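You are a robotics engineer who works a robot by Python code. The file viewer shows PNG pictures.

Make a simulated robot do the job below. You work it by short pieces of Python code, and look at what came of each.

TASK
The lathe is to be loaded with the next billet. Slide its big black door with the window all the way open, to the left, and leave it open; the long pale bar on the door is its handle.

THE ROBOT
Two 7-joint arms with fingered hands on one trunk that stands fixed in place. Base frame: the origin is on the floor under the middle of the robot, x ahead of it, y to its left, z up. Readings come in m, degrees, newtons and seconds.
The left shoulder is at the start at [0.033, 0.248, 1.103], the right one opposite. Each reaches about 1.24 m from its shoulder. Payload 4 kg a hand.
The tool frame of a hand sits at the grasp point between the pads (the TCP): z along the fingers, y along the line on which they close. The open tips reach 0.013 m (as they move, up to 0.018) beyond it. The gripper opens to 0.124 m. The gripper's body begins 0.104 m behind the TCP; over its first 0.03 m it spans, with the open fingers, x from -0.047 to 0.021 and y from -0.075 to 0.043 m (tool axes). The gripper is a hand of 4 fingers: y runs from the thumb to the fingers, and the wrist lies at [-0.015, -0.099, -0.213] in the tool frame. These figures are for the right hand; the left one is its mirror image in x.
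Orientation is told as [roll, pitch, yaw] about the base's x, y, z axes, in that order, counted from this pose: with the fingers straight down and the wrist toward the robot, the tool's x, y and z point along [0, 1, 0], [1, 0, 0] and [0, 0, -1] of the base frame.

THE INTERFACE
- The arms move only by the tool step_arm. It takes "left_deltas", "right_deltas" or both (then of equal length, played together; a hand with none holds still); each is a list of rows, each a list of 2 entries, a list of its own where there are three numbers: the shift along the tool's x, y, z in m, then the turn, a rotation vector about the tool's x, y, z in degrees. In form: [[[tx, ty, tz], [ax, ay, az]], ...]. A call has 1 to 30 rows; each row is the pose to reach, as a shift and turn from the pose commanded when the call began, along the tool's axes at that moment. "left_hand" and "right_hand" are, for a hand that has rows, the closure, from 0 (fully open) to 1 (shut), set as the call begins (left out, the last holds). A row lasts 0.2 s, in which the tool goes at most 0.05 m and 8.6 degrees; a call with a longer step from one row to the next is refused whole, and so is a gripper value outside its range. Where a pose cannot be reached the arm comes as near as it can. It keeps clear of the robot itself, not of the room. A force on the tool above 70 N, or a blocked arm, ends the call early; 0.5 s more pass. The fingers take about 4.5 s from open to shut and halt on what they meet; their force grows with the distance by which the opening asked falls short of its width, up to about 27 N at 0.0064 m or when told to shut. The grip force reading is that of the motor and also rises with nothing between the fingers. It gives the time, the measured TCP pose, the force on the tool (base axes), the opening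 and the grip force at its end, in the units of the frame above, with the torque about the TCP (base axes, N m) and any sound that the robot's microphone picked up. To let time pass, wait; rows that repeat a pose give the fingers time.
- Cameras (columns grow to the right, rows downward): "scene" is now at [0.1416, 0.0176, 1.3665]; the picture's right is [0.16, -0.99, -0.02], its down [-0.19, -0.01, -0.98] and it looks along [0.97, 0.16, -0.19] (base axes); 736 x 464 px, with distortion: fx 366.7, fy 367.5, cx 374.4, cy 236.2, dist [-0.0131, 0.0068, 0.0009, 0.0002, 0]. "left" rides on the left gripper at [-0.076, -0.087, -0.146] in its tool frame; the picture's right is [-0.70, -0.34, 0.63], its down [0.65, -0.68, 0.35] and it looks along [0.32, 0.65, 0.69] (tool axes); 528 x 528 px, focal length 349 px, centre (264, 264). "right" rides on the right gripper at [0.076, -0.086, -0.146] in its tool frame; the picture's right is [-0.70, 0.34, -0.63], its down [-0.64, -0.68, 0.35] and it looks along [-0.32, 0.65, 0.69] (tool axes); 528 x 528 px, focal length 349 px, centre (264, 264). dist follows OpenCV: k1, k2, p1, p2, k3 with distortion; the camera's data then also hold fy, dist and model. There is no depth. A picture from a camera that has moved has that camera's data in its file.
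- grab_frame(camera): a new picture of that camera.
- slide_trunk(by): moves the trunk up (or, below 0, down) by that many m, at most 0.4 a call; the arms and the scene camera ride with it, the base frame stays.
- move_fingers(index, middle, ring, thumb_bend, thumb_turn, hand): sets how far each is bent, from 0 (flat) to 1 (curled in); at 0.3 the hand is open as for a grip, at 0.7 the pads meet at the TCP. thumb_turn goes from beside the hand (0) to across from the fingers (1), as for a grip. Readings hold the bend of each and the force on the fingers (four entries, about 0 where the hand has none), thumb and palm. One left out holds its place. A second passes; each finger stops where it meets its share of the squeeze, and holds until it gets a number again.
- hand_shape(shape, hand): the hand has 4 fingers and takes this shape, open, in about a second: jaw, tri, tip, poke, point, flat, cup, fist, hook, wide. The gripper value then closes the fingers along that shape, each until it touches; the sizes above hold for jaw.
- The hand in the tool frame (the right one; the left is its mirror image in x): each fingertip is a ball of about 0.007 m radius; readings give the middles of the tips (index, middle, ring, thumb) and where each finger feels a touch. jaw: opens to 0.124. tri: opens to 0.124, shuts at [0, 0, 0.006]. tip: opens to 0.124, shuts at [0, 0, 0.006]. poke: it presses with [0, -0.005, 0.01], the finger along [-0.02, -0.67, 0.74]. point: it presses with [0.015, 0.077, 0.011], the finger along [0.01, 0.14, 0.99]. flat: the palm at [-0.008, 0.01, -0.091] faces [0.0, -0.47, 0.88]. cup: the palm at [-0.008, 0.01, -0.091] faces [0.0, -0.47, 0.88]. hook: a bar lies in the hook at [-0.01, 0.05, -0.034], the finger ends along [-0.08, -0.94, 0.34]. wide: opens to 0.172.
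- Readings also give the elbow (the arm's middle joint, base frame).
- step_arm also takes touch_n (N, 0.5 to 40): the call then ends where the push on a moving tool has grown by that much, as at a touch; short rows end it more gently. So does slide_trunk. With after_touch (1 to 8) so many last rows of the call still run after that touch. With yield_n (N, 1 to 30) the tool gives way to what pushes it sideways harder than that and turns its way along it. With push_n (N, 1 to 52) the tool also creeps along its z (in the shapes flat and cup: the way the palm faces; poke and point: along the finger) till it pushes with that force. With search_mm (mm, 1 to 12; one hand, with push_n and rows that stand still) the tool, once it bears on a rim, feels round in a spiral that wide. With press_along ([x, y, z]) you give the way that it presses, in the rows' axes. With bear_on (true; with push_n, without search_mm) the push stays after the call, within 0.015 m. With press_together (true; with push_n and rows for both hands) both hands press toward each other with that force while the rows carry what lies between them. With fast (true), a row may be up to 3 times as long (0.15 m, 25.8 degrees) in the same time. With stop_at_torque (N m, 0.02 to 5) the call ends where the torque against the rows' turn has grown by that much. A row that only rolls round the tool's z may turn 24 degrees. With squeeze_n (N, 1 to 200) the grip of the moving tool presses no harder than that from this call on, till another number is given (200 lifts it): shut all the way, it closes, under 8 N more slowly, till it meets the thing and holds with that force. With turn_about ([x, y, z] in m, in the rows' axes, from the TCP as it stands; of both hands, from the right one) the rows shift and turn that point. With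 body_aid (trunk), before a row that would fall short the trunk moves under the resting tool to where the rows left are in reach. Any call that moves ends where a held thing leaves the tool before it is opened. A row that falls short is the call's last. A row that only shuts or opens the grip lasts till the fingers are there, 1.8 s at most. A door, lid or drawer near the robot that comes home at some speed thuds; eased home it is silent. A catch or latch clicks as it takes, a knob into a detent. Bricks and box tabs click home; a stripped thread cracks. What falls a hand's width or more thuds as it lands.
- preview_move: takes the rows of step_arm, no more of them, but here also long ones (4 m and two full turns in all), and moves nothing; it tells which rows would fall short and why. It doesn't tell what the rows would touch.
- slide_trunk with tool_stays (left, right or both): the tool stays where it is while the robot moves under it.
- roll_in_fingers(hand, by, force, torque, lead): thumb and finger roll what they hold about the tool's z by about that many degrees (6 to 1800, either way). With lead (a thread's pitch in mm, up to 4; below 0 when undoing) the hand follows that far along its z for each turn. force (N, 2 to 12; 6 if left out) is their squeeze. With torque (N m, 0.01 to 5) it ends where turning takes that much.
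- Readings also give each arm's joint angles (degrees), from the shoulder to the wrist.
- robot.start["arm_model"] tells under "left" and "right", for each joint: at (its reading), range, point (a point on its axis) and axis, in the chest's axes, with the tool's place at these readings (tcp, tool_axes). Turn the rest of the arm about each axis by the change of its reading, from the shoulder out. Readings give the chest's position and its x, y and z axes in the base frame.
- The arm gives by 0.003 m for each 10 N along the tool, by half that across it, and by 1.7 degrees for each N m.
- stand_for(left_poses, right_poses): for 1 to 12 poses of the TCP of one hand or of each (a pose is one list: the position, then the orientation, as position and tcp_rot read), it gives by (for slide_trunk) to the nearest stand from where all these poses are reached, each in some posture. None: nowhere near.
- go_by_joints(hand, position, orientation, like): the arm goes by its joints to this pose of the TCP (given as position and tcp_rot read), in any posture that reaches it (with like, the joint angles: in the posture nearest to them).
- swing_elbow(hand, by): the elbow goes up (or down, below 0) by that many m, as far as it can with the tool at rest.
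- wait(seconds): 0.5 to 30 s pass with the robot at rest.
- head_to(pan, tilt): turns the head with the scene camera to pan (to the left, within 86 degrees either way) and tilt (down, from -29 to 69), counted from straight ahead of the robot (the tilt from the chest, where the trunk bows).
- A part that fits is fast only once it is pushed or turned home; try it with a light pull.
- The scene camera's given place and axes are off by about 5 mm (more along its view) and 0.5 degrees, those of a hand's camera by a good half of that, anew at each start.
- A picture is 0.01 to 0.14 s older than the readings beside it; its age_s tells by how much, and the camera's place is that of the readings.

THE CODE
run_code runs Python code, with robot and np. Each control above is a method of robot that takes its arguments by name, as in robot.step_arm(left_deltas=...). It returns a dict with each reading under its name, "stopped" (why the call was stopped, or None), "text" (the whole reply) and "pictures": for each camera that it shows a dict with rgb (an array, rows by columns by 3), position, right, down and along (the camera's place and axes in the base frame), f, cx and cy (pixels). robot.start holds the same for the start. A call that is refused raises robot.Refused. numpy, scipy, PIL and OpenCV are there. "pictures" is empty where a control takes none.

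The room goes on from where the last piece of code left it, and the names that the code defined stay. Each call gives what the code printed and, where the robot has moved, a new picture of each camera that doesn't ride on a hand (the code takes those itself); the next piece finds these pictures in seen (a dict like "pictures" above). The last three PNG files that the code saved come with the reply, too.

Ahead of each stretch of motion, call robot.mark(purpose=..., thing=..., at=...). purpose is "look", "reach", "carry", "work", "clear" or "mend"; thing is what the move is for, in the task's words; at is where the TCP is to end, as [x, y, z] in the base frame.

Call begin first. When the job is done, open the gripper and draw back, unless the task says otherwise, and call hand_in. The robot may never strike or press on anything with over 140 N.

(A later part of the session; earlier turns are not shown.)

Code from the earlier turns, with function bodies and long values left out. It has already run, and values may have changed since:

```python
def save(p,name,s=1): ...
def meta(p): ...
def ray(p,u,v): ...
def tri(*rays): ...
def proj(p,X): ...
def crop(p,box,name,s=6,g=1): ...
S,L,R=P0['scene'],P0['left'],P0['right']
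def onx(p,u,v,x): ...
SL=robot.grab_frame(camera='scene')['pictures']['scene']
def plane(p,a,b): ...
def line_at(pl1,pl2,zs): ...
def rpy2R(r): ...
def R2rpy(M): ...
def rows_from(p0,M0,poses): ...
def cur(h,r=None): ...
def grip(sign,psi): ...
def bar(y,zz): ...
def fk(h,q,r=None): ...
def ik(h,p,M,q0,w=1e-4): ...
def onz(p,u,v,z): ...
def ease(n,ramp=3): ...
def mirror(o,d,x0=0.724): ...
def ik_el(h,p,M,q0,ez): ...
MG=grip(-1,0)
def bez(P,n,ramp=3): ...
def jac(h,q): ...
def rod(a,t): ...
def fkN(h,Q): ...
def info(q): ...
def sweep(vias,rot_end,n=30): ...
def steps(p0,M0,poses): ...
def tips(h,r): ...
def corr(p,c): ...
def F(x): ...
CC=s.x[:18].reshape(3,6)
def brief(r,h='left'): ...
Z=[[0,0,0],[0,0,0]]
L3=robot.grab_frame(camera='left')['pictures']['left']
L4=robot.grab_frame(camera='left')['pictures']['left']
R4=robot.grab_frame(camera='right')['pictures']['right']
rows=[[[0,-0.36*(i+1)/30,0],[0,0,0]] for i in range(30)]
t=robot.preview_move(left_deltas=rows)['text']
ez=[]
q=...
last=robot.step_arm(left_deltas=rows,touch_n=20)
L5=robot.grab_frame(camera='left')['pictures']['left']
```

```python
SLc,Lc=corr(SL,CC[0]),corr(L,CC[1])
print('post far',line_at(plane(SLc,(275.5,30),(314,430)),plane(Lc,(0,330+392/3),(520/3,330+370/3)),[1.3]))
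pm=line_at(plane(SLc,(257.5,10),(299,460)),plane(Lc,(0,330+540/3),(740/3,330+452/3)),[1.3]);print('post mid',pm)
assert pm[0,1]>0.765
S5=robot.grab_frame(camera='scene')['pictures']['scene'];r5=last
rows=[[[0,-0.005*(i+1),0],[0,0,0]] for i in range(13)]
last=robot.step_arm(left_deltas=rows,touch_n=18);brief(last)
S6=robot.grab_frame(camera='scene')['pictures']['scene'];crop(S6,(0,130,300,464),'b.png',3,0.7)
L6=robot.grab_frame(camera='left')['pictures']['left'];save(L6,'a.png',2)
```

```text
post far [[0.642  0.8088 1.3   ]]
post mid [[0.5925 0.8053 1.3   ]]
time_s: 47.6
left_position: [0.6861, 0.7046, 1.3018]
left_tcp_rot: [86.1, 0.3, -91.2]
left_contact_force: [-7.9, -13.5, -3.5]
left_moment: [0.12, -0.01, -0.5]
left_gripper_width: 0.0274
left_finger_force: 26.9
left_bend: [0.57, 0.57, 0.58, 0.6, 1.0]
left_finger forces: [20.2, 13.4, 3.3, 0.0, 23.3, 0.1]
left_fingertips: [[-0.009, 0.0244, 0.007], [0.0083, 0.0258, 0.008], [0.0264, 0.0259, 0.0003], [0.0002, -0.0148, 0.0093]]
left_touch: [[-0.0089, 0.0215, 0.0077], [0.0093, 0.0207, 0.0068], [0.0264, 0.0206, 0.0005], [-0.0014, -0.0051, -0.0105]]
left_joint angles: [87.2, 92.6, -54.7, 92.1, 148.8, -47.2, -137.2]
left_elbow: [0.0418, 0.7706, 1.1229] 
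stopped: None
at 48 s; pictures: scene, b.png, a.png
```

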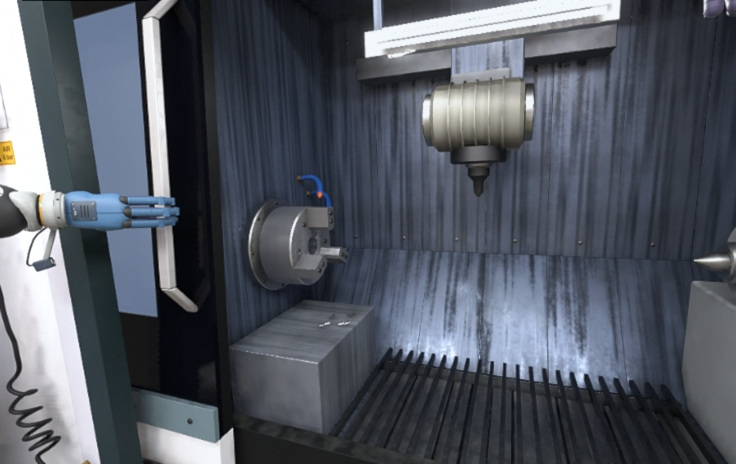

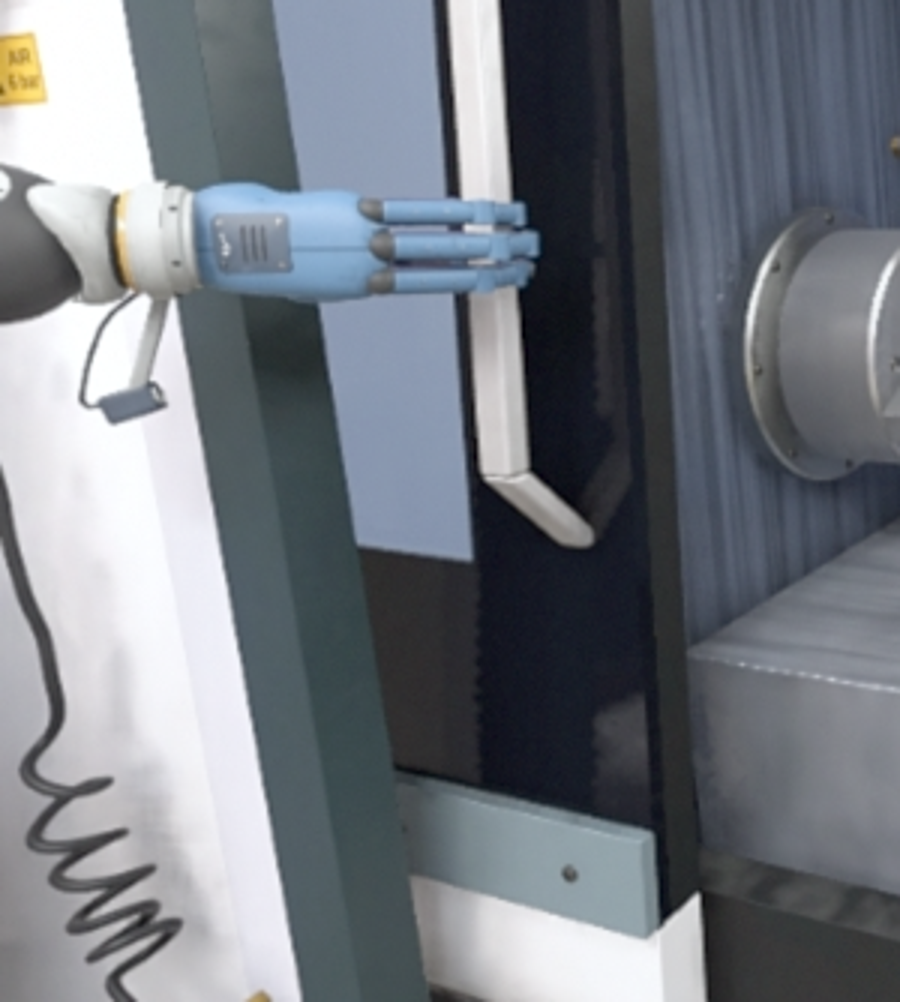

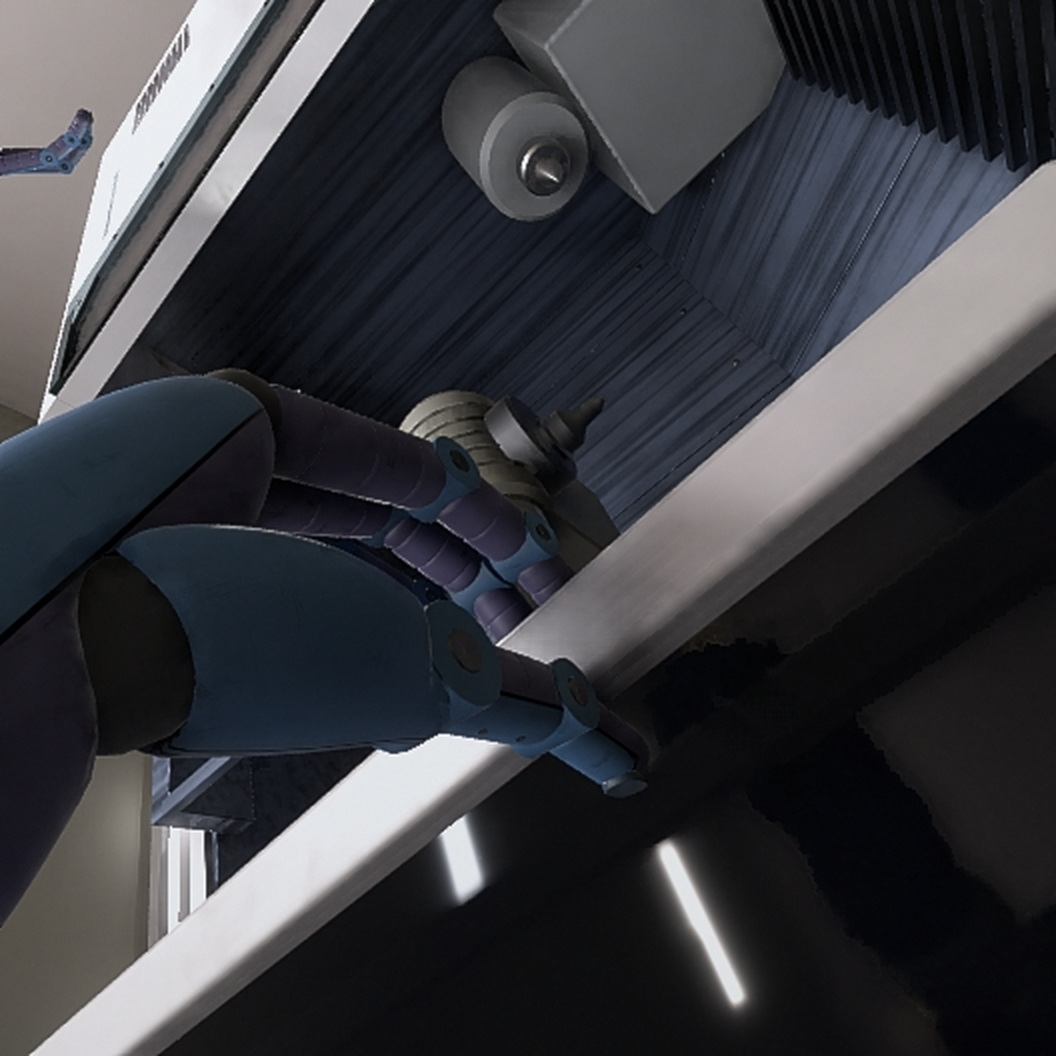

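```python
r6=last
robot.mark(purpose='work',thing='slide the door open to the left by its handle',at=[0.687,0.745,1.30])
rows=[[[0,-0.004*(i+1),0],[0,0,0]] for i in range(10)]
last=robot.step_arm(left_deltas=rows,touch_n=15);brief(last)
S7=robot.grab_frame(camera='scene')['pictures']['scene'];crop(S7,(0,130,300,464),'b.png',3,0.7)
L7=robot.grab_frame(camera='left')['pictures']['left'];save(L7,'a.png',2)
```

```text
time_s: 50.1
left_position: [0.6867, 0.7458, 1.3018]
left_tcp_rot: [86.3, 0.2, -91.1]
left_contact_force: [-7.6, -14.3, -0.3]
left_moment: [0.06, 0.04, -0.51]
left_gripper_width: 0.0272
left_finger_force: 27.1
left_bend: [0.57, 0.57, 0.58, 0.6, 1.0]
left_finger forces: [19.9, 13.1, 3.3, 0.0, 23.3, 0.0]
left_fingertips: [[-0.009, 0.0244, 0.007], [0.0083, 0.0258, 0.008], [0.0264, 0.0259, 0.0003], [0.0002, -0.0148, 0.0093]]
left_touch: [[-0.0089, 0.021, 0.0063], [0.0083, 0.0212, 0.0079], [0.0264, 0.0215, 0.0003], [-0.0021, -0.0049, -0.0113]]
left_joint angles: [86.9, 92.0, -54.2, 86.8, 150.5, -51.3, -140.2]
left_elbow: [0.0466, 0.7688, 1.1216] 
stopped: None
at 50 s; pictures: scene, b.png, a.png
```

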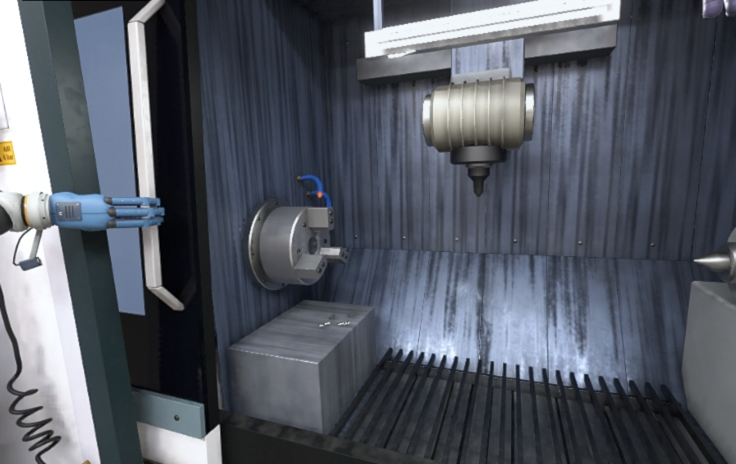

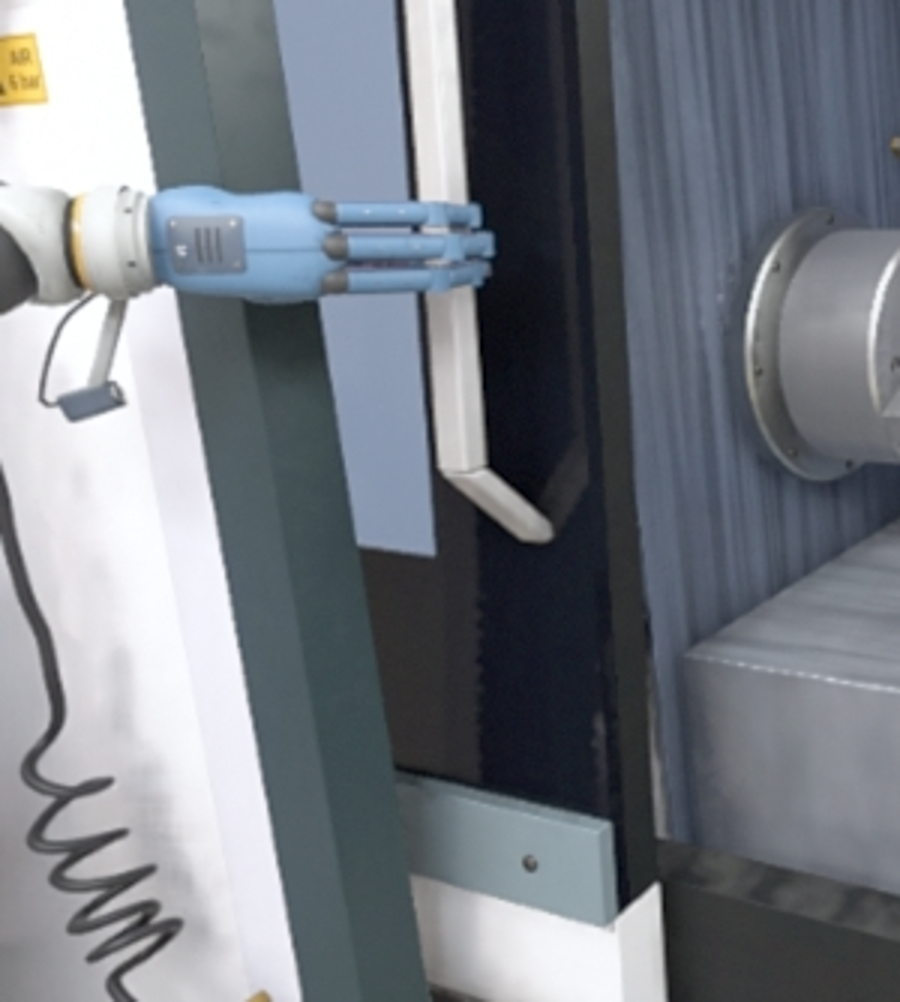

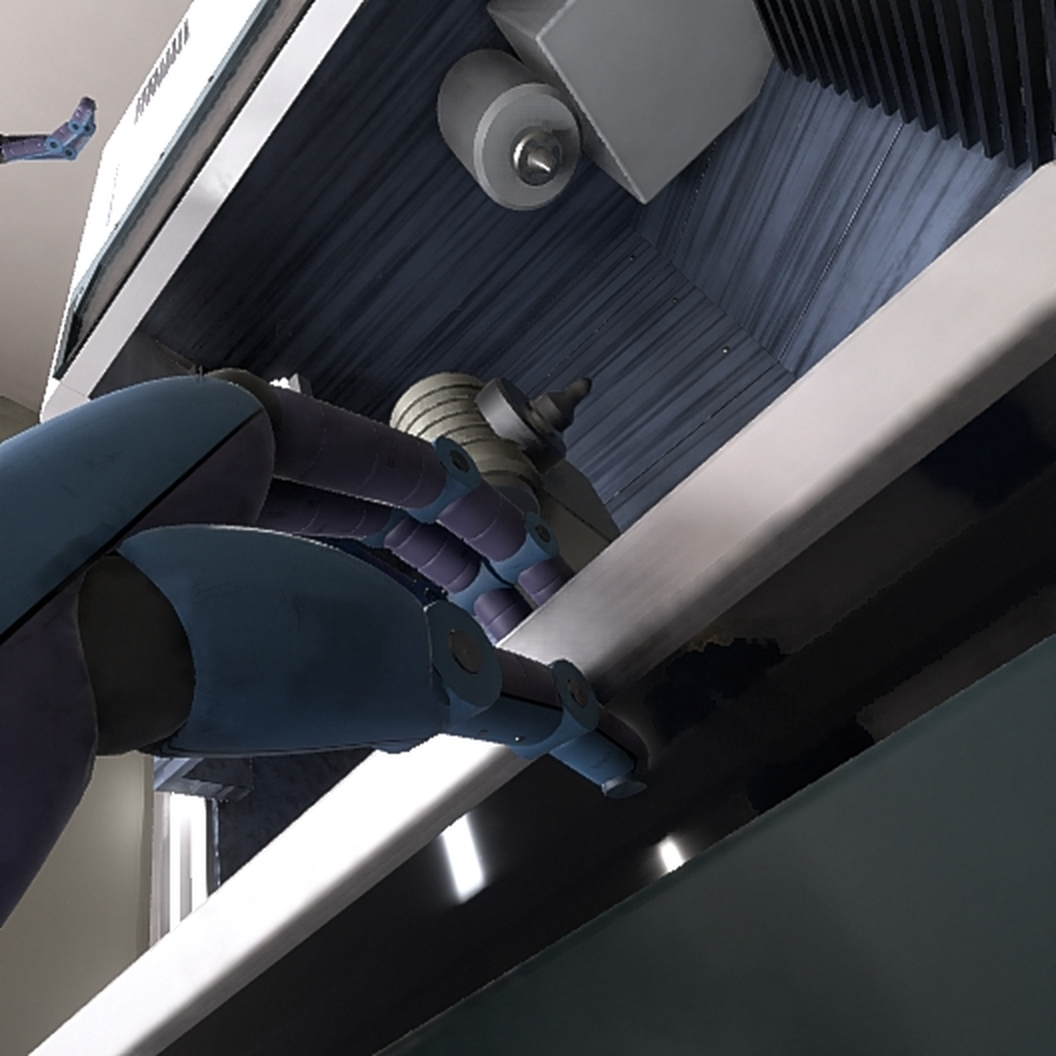

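```python
r7=last
L7c,S7c=corr(L7,CC[1]),corr(S7,CC[0])
e7=plane(L7c,(527,318.5),(187,527))
print('mid',line_at(e7,plane(SLc,(257.5,10),(299,460)),[1.2,1.3]))
print('mid',line_at(e7,plane(S7c,(197/3,130+10/3),(343/3,130+990/3)),[1.2,1.3]))
print('mid',line_at(e7,plane(Lc,(0,330+540/3),(740/3,330+452/3)),[1.2,1.3]))
print(L7c['position'])
def ony(p,u,v,y):
    o,d=ray(p,u,v);return o+d*(y-o[1])/d[1]
print('far edge',ony(S7c,275/3,130+10/3,0.81),ony(S7c,425/3,130+990/3,0.81))
print('camera body',[ony(S7c,u/3,130+v/3,0.833) for u,v in [(60,405),(125,395)]])
# thumb outline on the plane z=1.30
for uv in [(130,757),(250,755),(400,752),(440,738),(530,760),(620,798),(95,757),(60,830),(0,920)]:
    print(uv,onz(L7c,uv[0]/2,uv[1]/2,1.305))
# sill, opening
print('door edge',onx(S7c,615/3,130+825/3,0.695),'inner wall',onx(S7c,665/3,130+835/3,0.78))
```

```text
mid [[0.5967 0.8128 1.2   ]
 [0.5971 0.8125 1.3   ]]
mid [[0.5929 0.8137 1.2   ]
 [0.5944 0.8131 1.3   ]]
mid [[0.5943 0.8134 1.2   ]
 [0.595  0.813  1.3   ]]
[0.5407 0.8269 1.237 ]
far edge [0.6414 0.81   1.4656] [0.6382 0.81   0.7471]
camera body [array([0.5032, 0.833 , 1.2342]), array([0.5346, 0.833 , 1.2326])]
(130, 757) [0.5784 0.7793 1.305 ]
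(250, 755) [0.5936 0.7761 1.305 ]
(400, 752) [0.6219 0.7702 1.305 ]
(440, 738) [0.6332 0.7653 1.305 ]
(530, 760) [0.6606 0.7646 1.305 ]
(620, 798) [0.6945 0.7684 1.305 ]
(95, 757) [0.5747 0.78   1.305 ]
(60, 830) [0.5721 0.7882 1.305 ]
(0, 920) [0.5683 0.7963 1.305 ]
door edge [0.695  0.6613 0.8781] inner wall [0.78   0.7029 0.8051]
at 50 s; pictures: none, as the robot has not moved
```

```python
robot.mark(purpose='work',thing='slide the door open to the left by its handle, to its end stop',at=[0.685,0.79,1.30])
n=12
rows=[[[0,-0.004*(i+1),0],[25*min(1,(i+1)/8),0,0]] for i in range(n)]
t=robot.preview_move(left_deltas=rows)['text'];print(t);assert t.startswith('every')
last=robot.step_arm(left_deltas=rows,touch_n=18,turn_about=[0,0.008,-0.003]);brief(last)
S8=robot.grab_frame(camera='scene')['pictures']['scene'];crop(S8,(0,130,300,464),'b.png',3,0.7)
L8=robot.grab_frame(camera='left')['pictures']['left'];save(L8,'a.png',2)
```

```text
every row is in reach
left fingertips at the last pose, as now bent (base frame): [[0.705, 0.776, 1.293], [0.707, 0.775, 1.311], [0.701, 0.772, 1.328], [0.69, 0.813, 1.303]]
time_s: 52.3
left_position: [0.6881, 0.7624, 1.3022]
left_tcp_rot: [86.5, 1.4, -67.8]
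left_contact_force: [2.8, -15.7, -0.4]
left_moment: [-0.04, 0.09, 0.79]
left_gripper_width: 0.0205
left_finger_force: 27.4
left_bend: [0.57, 0.63, 0.56, 0.78, 1.0]
left_finger forces: [27.1, 12.3, 5.6, 0.0, 34.3, 0.0]
left_fingertips: [[-0.009, 0.0244, 0.007], [0.0094, 0.0172, 0.0052], [0.0246, 0.0305, 0.0012], [0.0004, -0.0065, 0.0082]]
left_touch: [[-0.0098, 0.0339, -0.0078], [0.0092, 0.0338, -0.0072], [0.0266, 0.0343, -0.0081], [-0.0036, 0.0018, -0.0148]]
left_joint angles: [81.1, 96.0, -49.8, 98.5, 117.1, -29.9, -108.7]
left_elbow: [0.0148, 0.7658, 1.1325]
stopped in row 8 (left hand): the force on the tool changed by as much as was asked; the commanded pose now lies on the row's line, as far along as the tool got 
stopped: stopped in row 8 (left hand): the force on the tool changed by as much as was asked; the commanded pose now lies on the row's line, as far along as the tool got
at 52 s; pictures: scene, b.png, a.png
```

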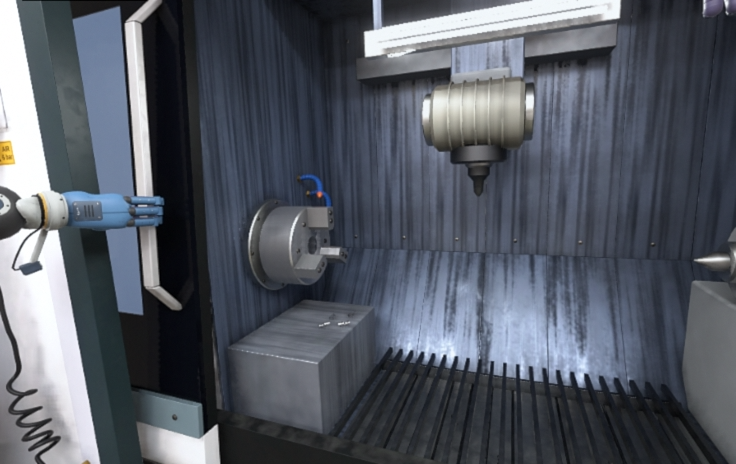

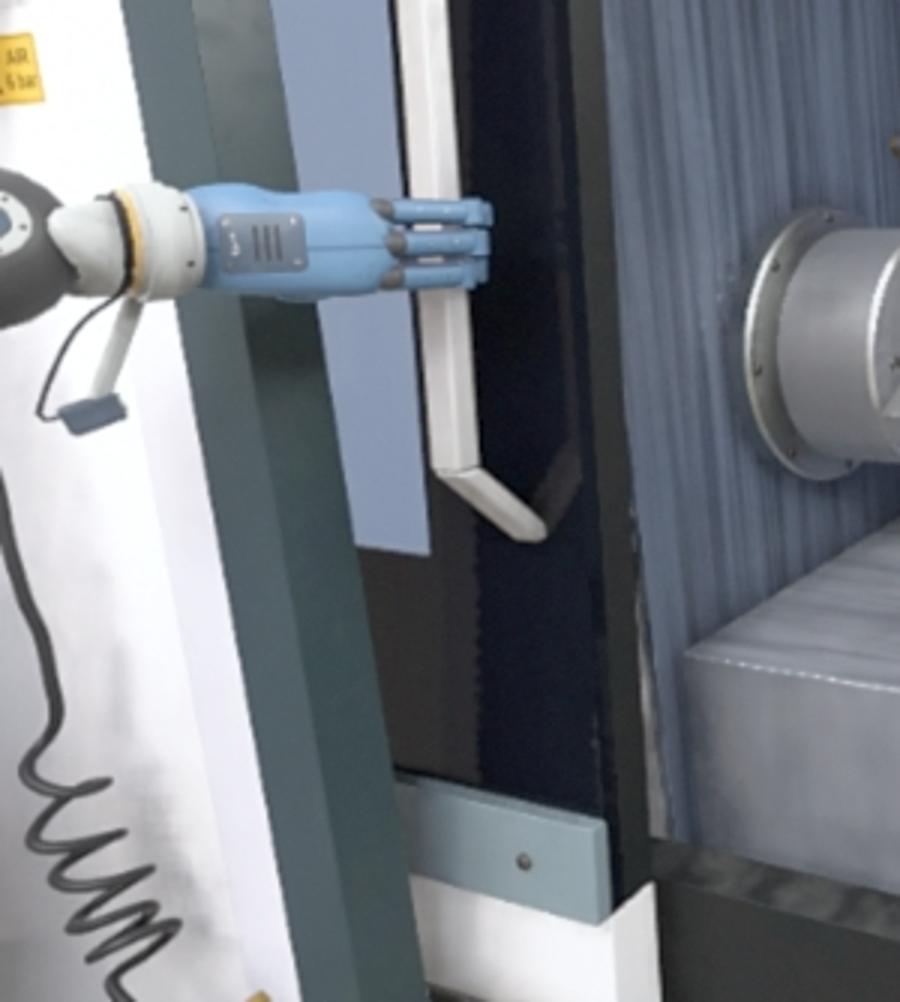

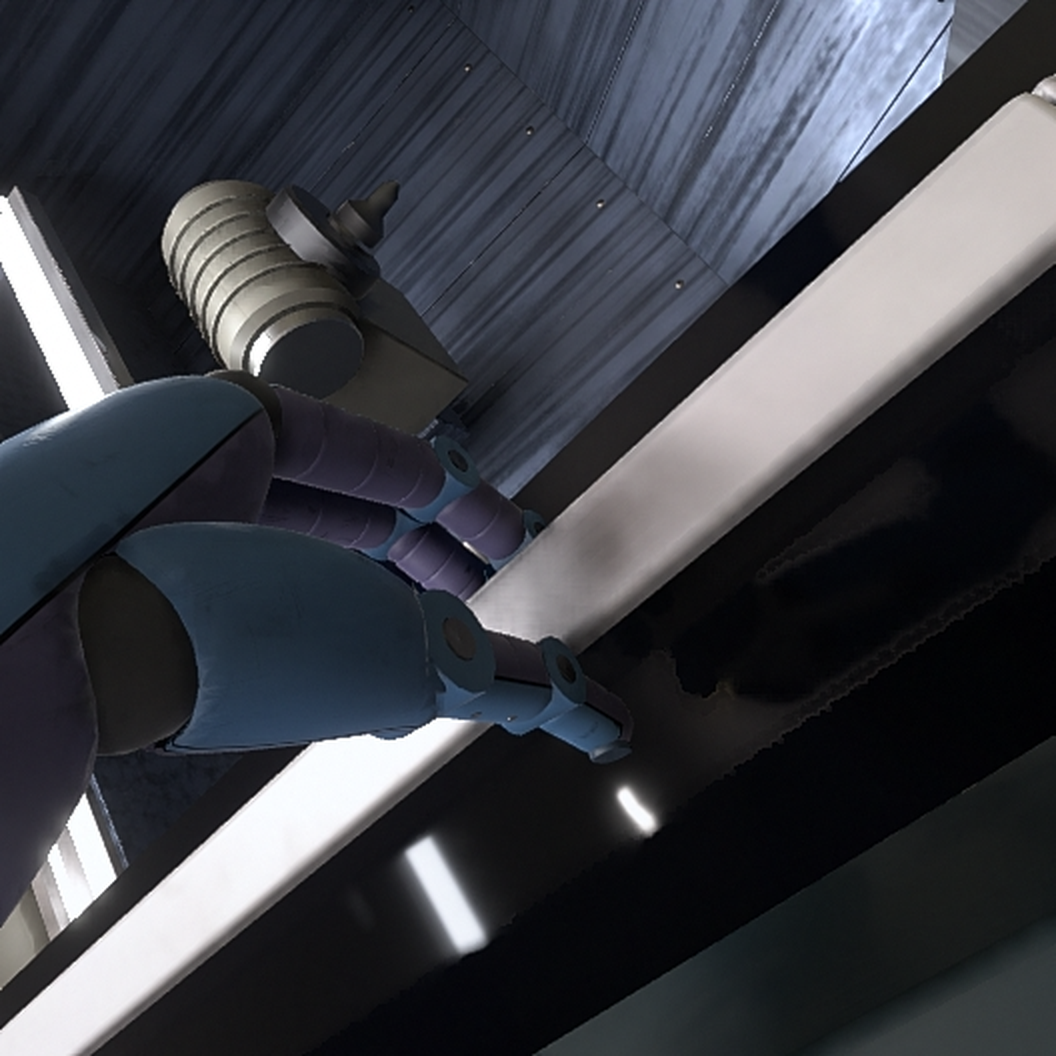

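```python
r8=last
p,M=cur('left');dY=M.T@np.array([0,1,0])
rows=[[(dY*0.002*(i+1)).tolist(),[0,0,0]] for i in range(12)]
last=robot.step_arm(left_deltas=rows,touch_n=22);brief(last)
S9=robot.grab_frame(camera='scene')['pictures']['scene'];crop(S9,(0,130,300,464),'b.png',3,0.7)
L9=robot.grab_frame(camera='left')['pictures']['left'];save(L9,'a.png',2)
def screw(p,u,v):
    g=p['rgb'][v-6:v+7,u-7:u+8].astype(float).mean(2);w=np.maximum(0,np.median(g)-g-10)
    yy,xx=np.mgrid[v-6:v+7,u-7:u+8];uv=((w*xx).sum()/w.sum(),(w*yy).sum()/w.sum())
    return np.round(uv,2),onx(corr(p,CC[0]),*uv,0.694)
for n,p,u,v in [('6',S6,190,421),('7',S7,176,417),('8',S8,174,417),('9',S9,174,417)]: print(n,screw(p,u,v))
```

```text
time_s: 54.7
left_position: [0.6889, 0.7651, 1.3018]
left_tcp_rot: [86.3, 1.2, -67.8]
left_contact_force: [5.8, -17.4, 4.8]
left_moment: [-0.2, 0.09, 0.38]
left_gripper_width: 0.0218
left_finger_force: 27.2
left_bend: [0.59, 0.64, 0.57, 0.78, 1.0]
left_finger forces: [24.8, 9.8, 4.1, 0.0, 19.0, 0.1]
left_fingertips: [[-0.0082, 0.0243, 0.0052], [0.0094, 0.0172, 0.0052], [0.0249, 0.0276, 0.0002], [0.0013, -0.0064, 0.0095]]
left_touch: [[-0.0106, 0.0355, -0.0103], [0.0085, 0.0347, -0.0114], [0.0259, 0.0349, -0.0111], [-0.0018, 0.0033, -0.0171]]
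left_joint angles: [80.9, 95.8, -49.7, 97.9, 117.9, -30.0, -109.3]
left_elbow: [0.0153, 0.7691, 1.1316]
stopped in row 10 (left hand): the force on the tool changed by as much as was asked; the commanded pose now lies on the row's line, as far along as the tool got 
stopped: stopped in row 10 (left hand): the force on the tool changed by as much as was asked; the commanded pose now lies on the row's line, as far along as the tool got 

6 (array([189.38, 421.07]), array([0.694 , 0.7133, 0.8276]))
7 (array([176.06, 417.75]), array([0.694 , 0.7548, 0.8269]))
8 (array([174.13, 417.23]), array([0.694 , 0.7593, 0.8275]))
9 (array([173.95, 417.52]), array([0.694 , 0.7592, 0.8273]))
at 55 s; pictures: scene, b.png, a.png
```

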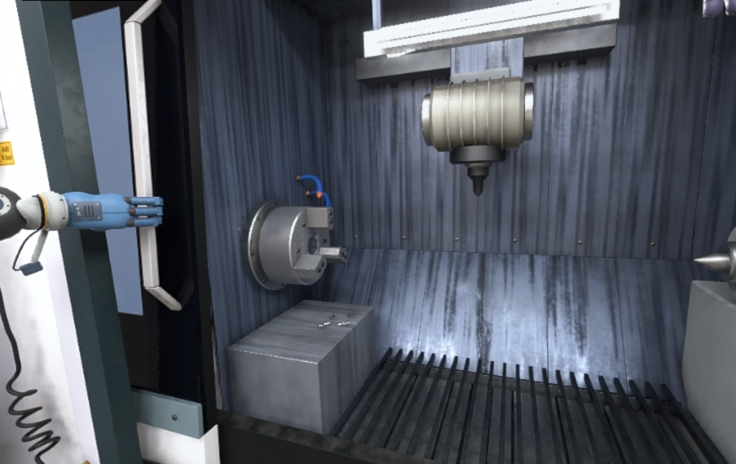

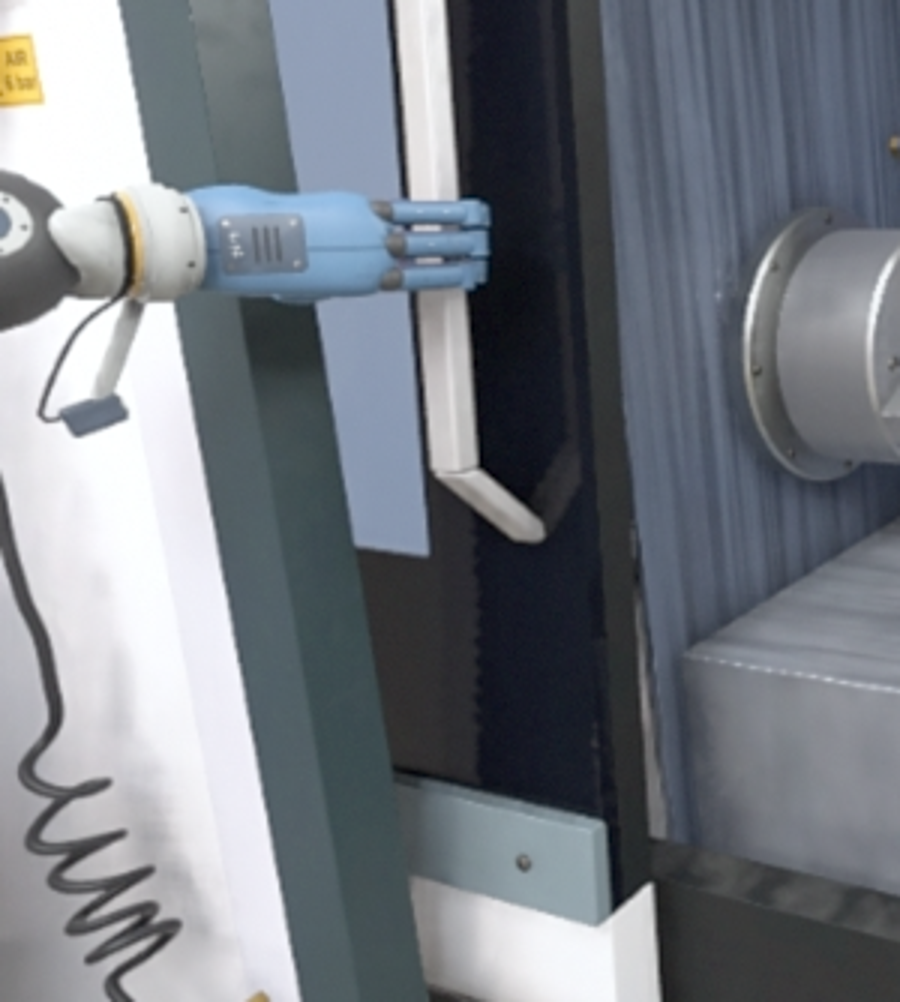

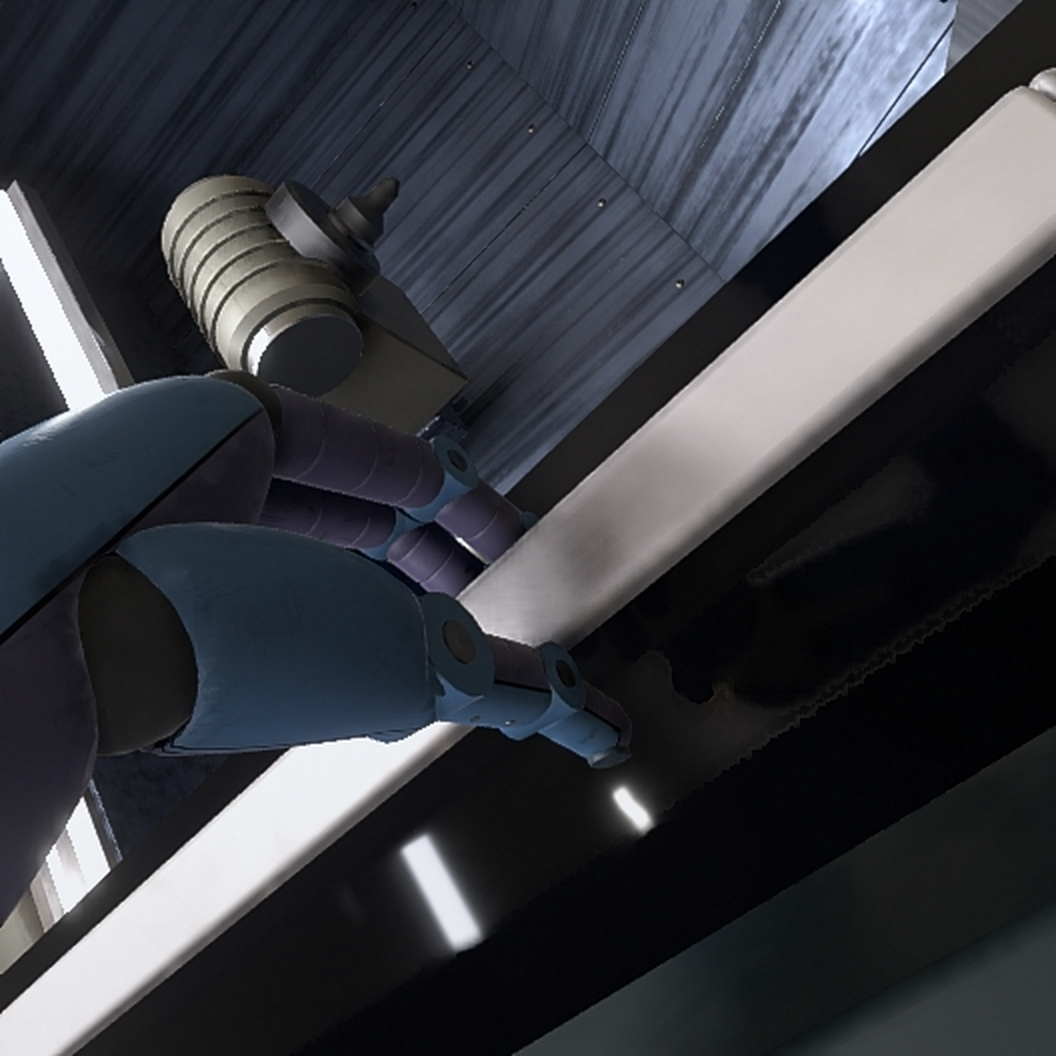

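```python
p,M=cur('left')
path=[(0.004,0),(0.010,-0.002),(0.014,-0.010),(0.016,-0.025),(0.017,-0.047),(0.018,-0.072),(0.018,-0.097),(0.018,-0.118),(0.018,-0.133),(0.018,-0.14)]
q=np.array(last['left_joint angles']);E=[]
for a,b in path:
    q,_=ik('left',p+M@[0,a,b],M,q,1e-3);E.append(fk('left',q)[2][3])
print(np.round(E,2));assert min(e[2] for e in E)>1.08
rows=[[[0,a,b],[0,0,0]] for a,b in path]
t=robot.preview_move(left_deltas=rows)['text'];assert t.startswith('every'),t
robot.mark(purpose='clear',thing='let go of the door handle',at=(p+M@[0,0.018,-0.14]).tolist())
last=robot.step_arm(left_deltas=[Z],left_hand=0.4);brief(last)
if last['left_gripper_width']>0.06:
    last=robot.step_arm(left_deltas=rows);brief(last)
S10=robot.grab_frame(camera='scene')['pictures']['scene'];crop(S10,(0,0,736,464),'b.png',2,0.8)
print(screw(S10,174,417))
L10=robot.grab_frame(camera='left')['pictures']['left'];save(L10,'a.png',2)
```

```text
[[ 0.02  0.77  1.13]
 [ 0.02  0.77  1.13]
 [ 0.01  0.77  1.14]
 [-0.    0.77  1.14]
 [-0.02  0.76  1.15]
 [-0.05  0.76  1.15]
 [-0.07  0.75  1.16]
 [-0.09  0.75  1.16]
 [-0.11  0.75  1.16]
 [-0.11  0.74  1.16]]
time_s: 58.0
left_position: [0.6895, 0.7634, 1.3008]
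left_tcp_rot: [86.1, 1.6, -68.4]
left_contact_force: [-0.8, -0.4, 0.0]
left_mean force: [1.07, -2.17, 0.8]
left_moment: [-0.03, 0.01, -0.03]
left_gripper_width: 0.0757
left_finger_force: 0.2
left_bend: [0.46, 0.46, 0.45, 0.45, 1.0]
left_finger forces: [0.0, 0.0, 0.0, 0.1, 0.0, 0.1]
left_fingertips: [[-0.0081, 0.0438, 0.0049], [0.0089, 0.0436, 0.0055], [0.0259, 0.0469, 0.0], [0.0002, -0.0459, 0.0049]]
left_joint angles: [81.0, 95.5, -49.3, 98.1, 117.5, -30.9, -109.2]
left_elbow: [0.0153, 0.7694, 1.1328] 
stopped: None 

time_s: 60.4
left_position: [0.5652, 0.6986, 1.308]
left_tcp_rot: [86.1, 1.6, -68.3]
left_contact_force: [0.2, -0.1, 0.6]
left_moment: [-0.01, -0.02, 0.0]
left_gripper_width: 0.0757
left_finger_force: 0.1
left_bend: [0.46, 0.46, 0.45, 0.45, 1.0]
left_finger forces: [0.0, 0.0, 0.0, 0.1, 0.1, 0.0]
left_fingertips: [[-0.0081, 0.0438, 0.0049], [0.0089, 0.0436, 0.0055], [0.0259, 0.0469, 0.0], [0.0002, -0.0459, 0.0049]]
left_joint angles: [83.0, 110.8, -51.6, 115.3, 120.3, -25.7, -102.3]
left_elbow: [-0.1148, 0.7417, 1.1609] 
stopped: None 

(array([174.56, 416.79]), array([0.694 , 0.7598, 0.8275]))
at 60 s; pictures: scene, b.png, a.png
```

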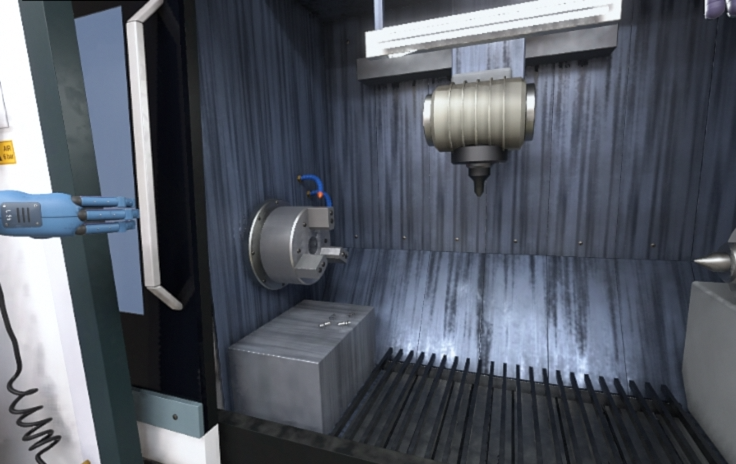

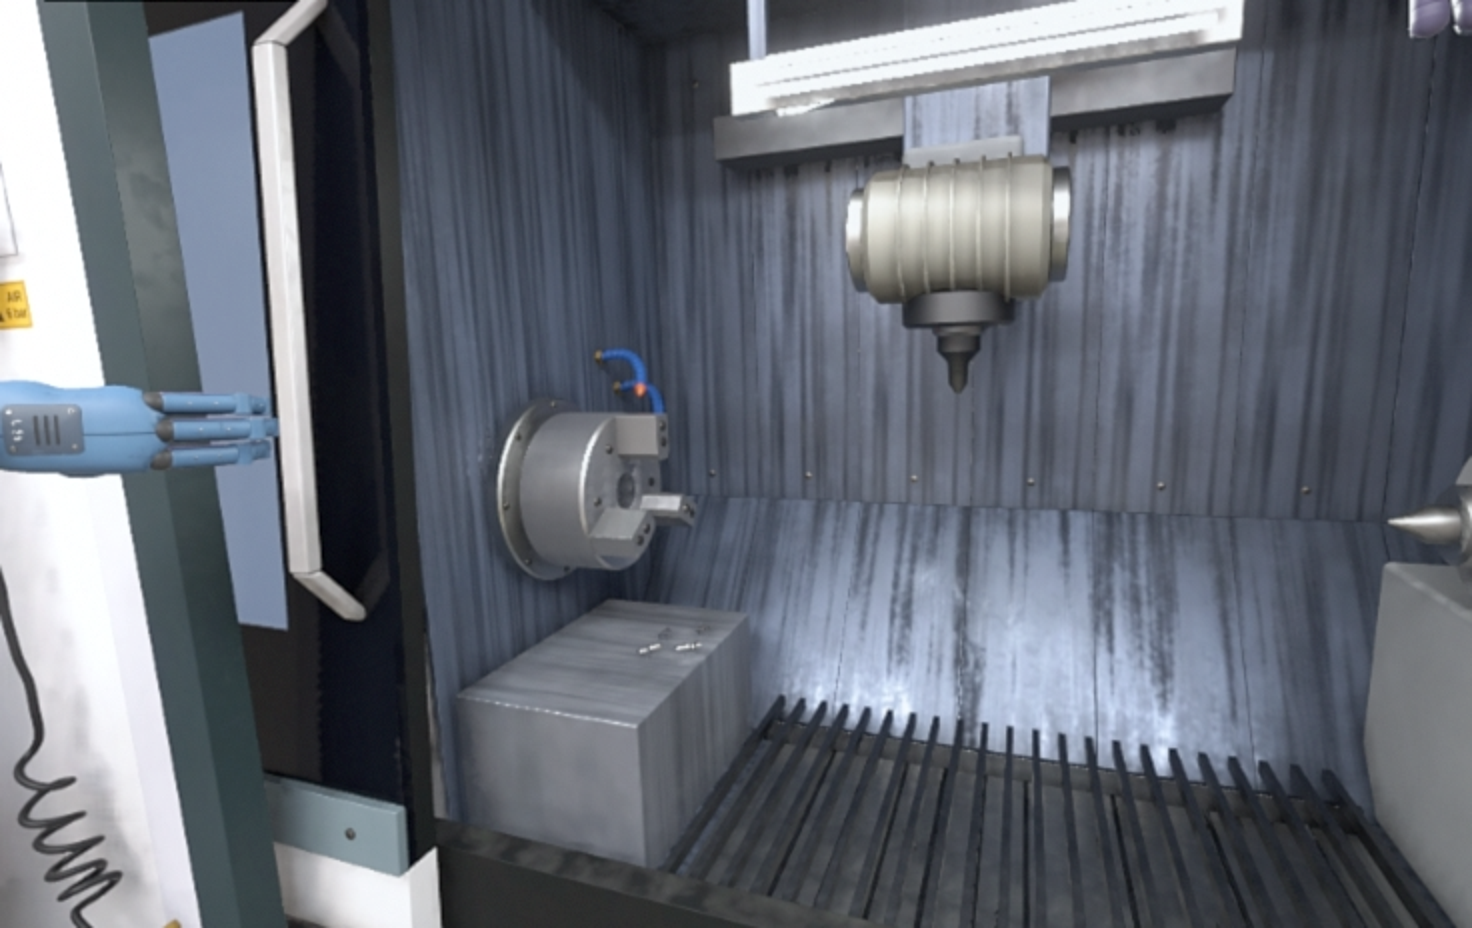

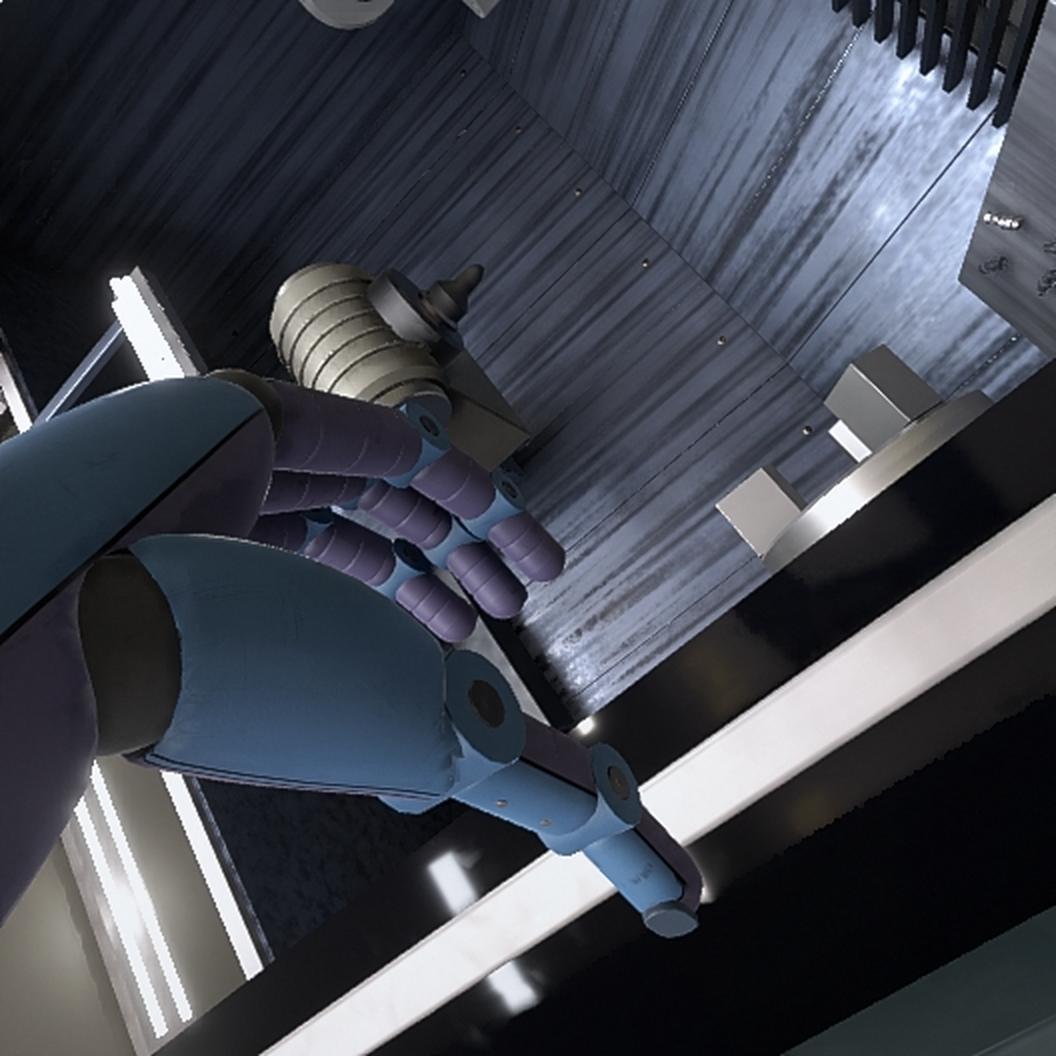

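Request:
hand_in()

```text
Handed in.
```

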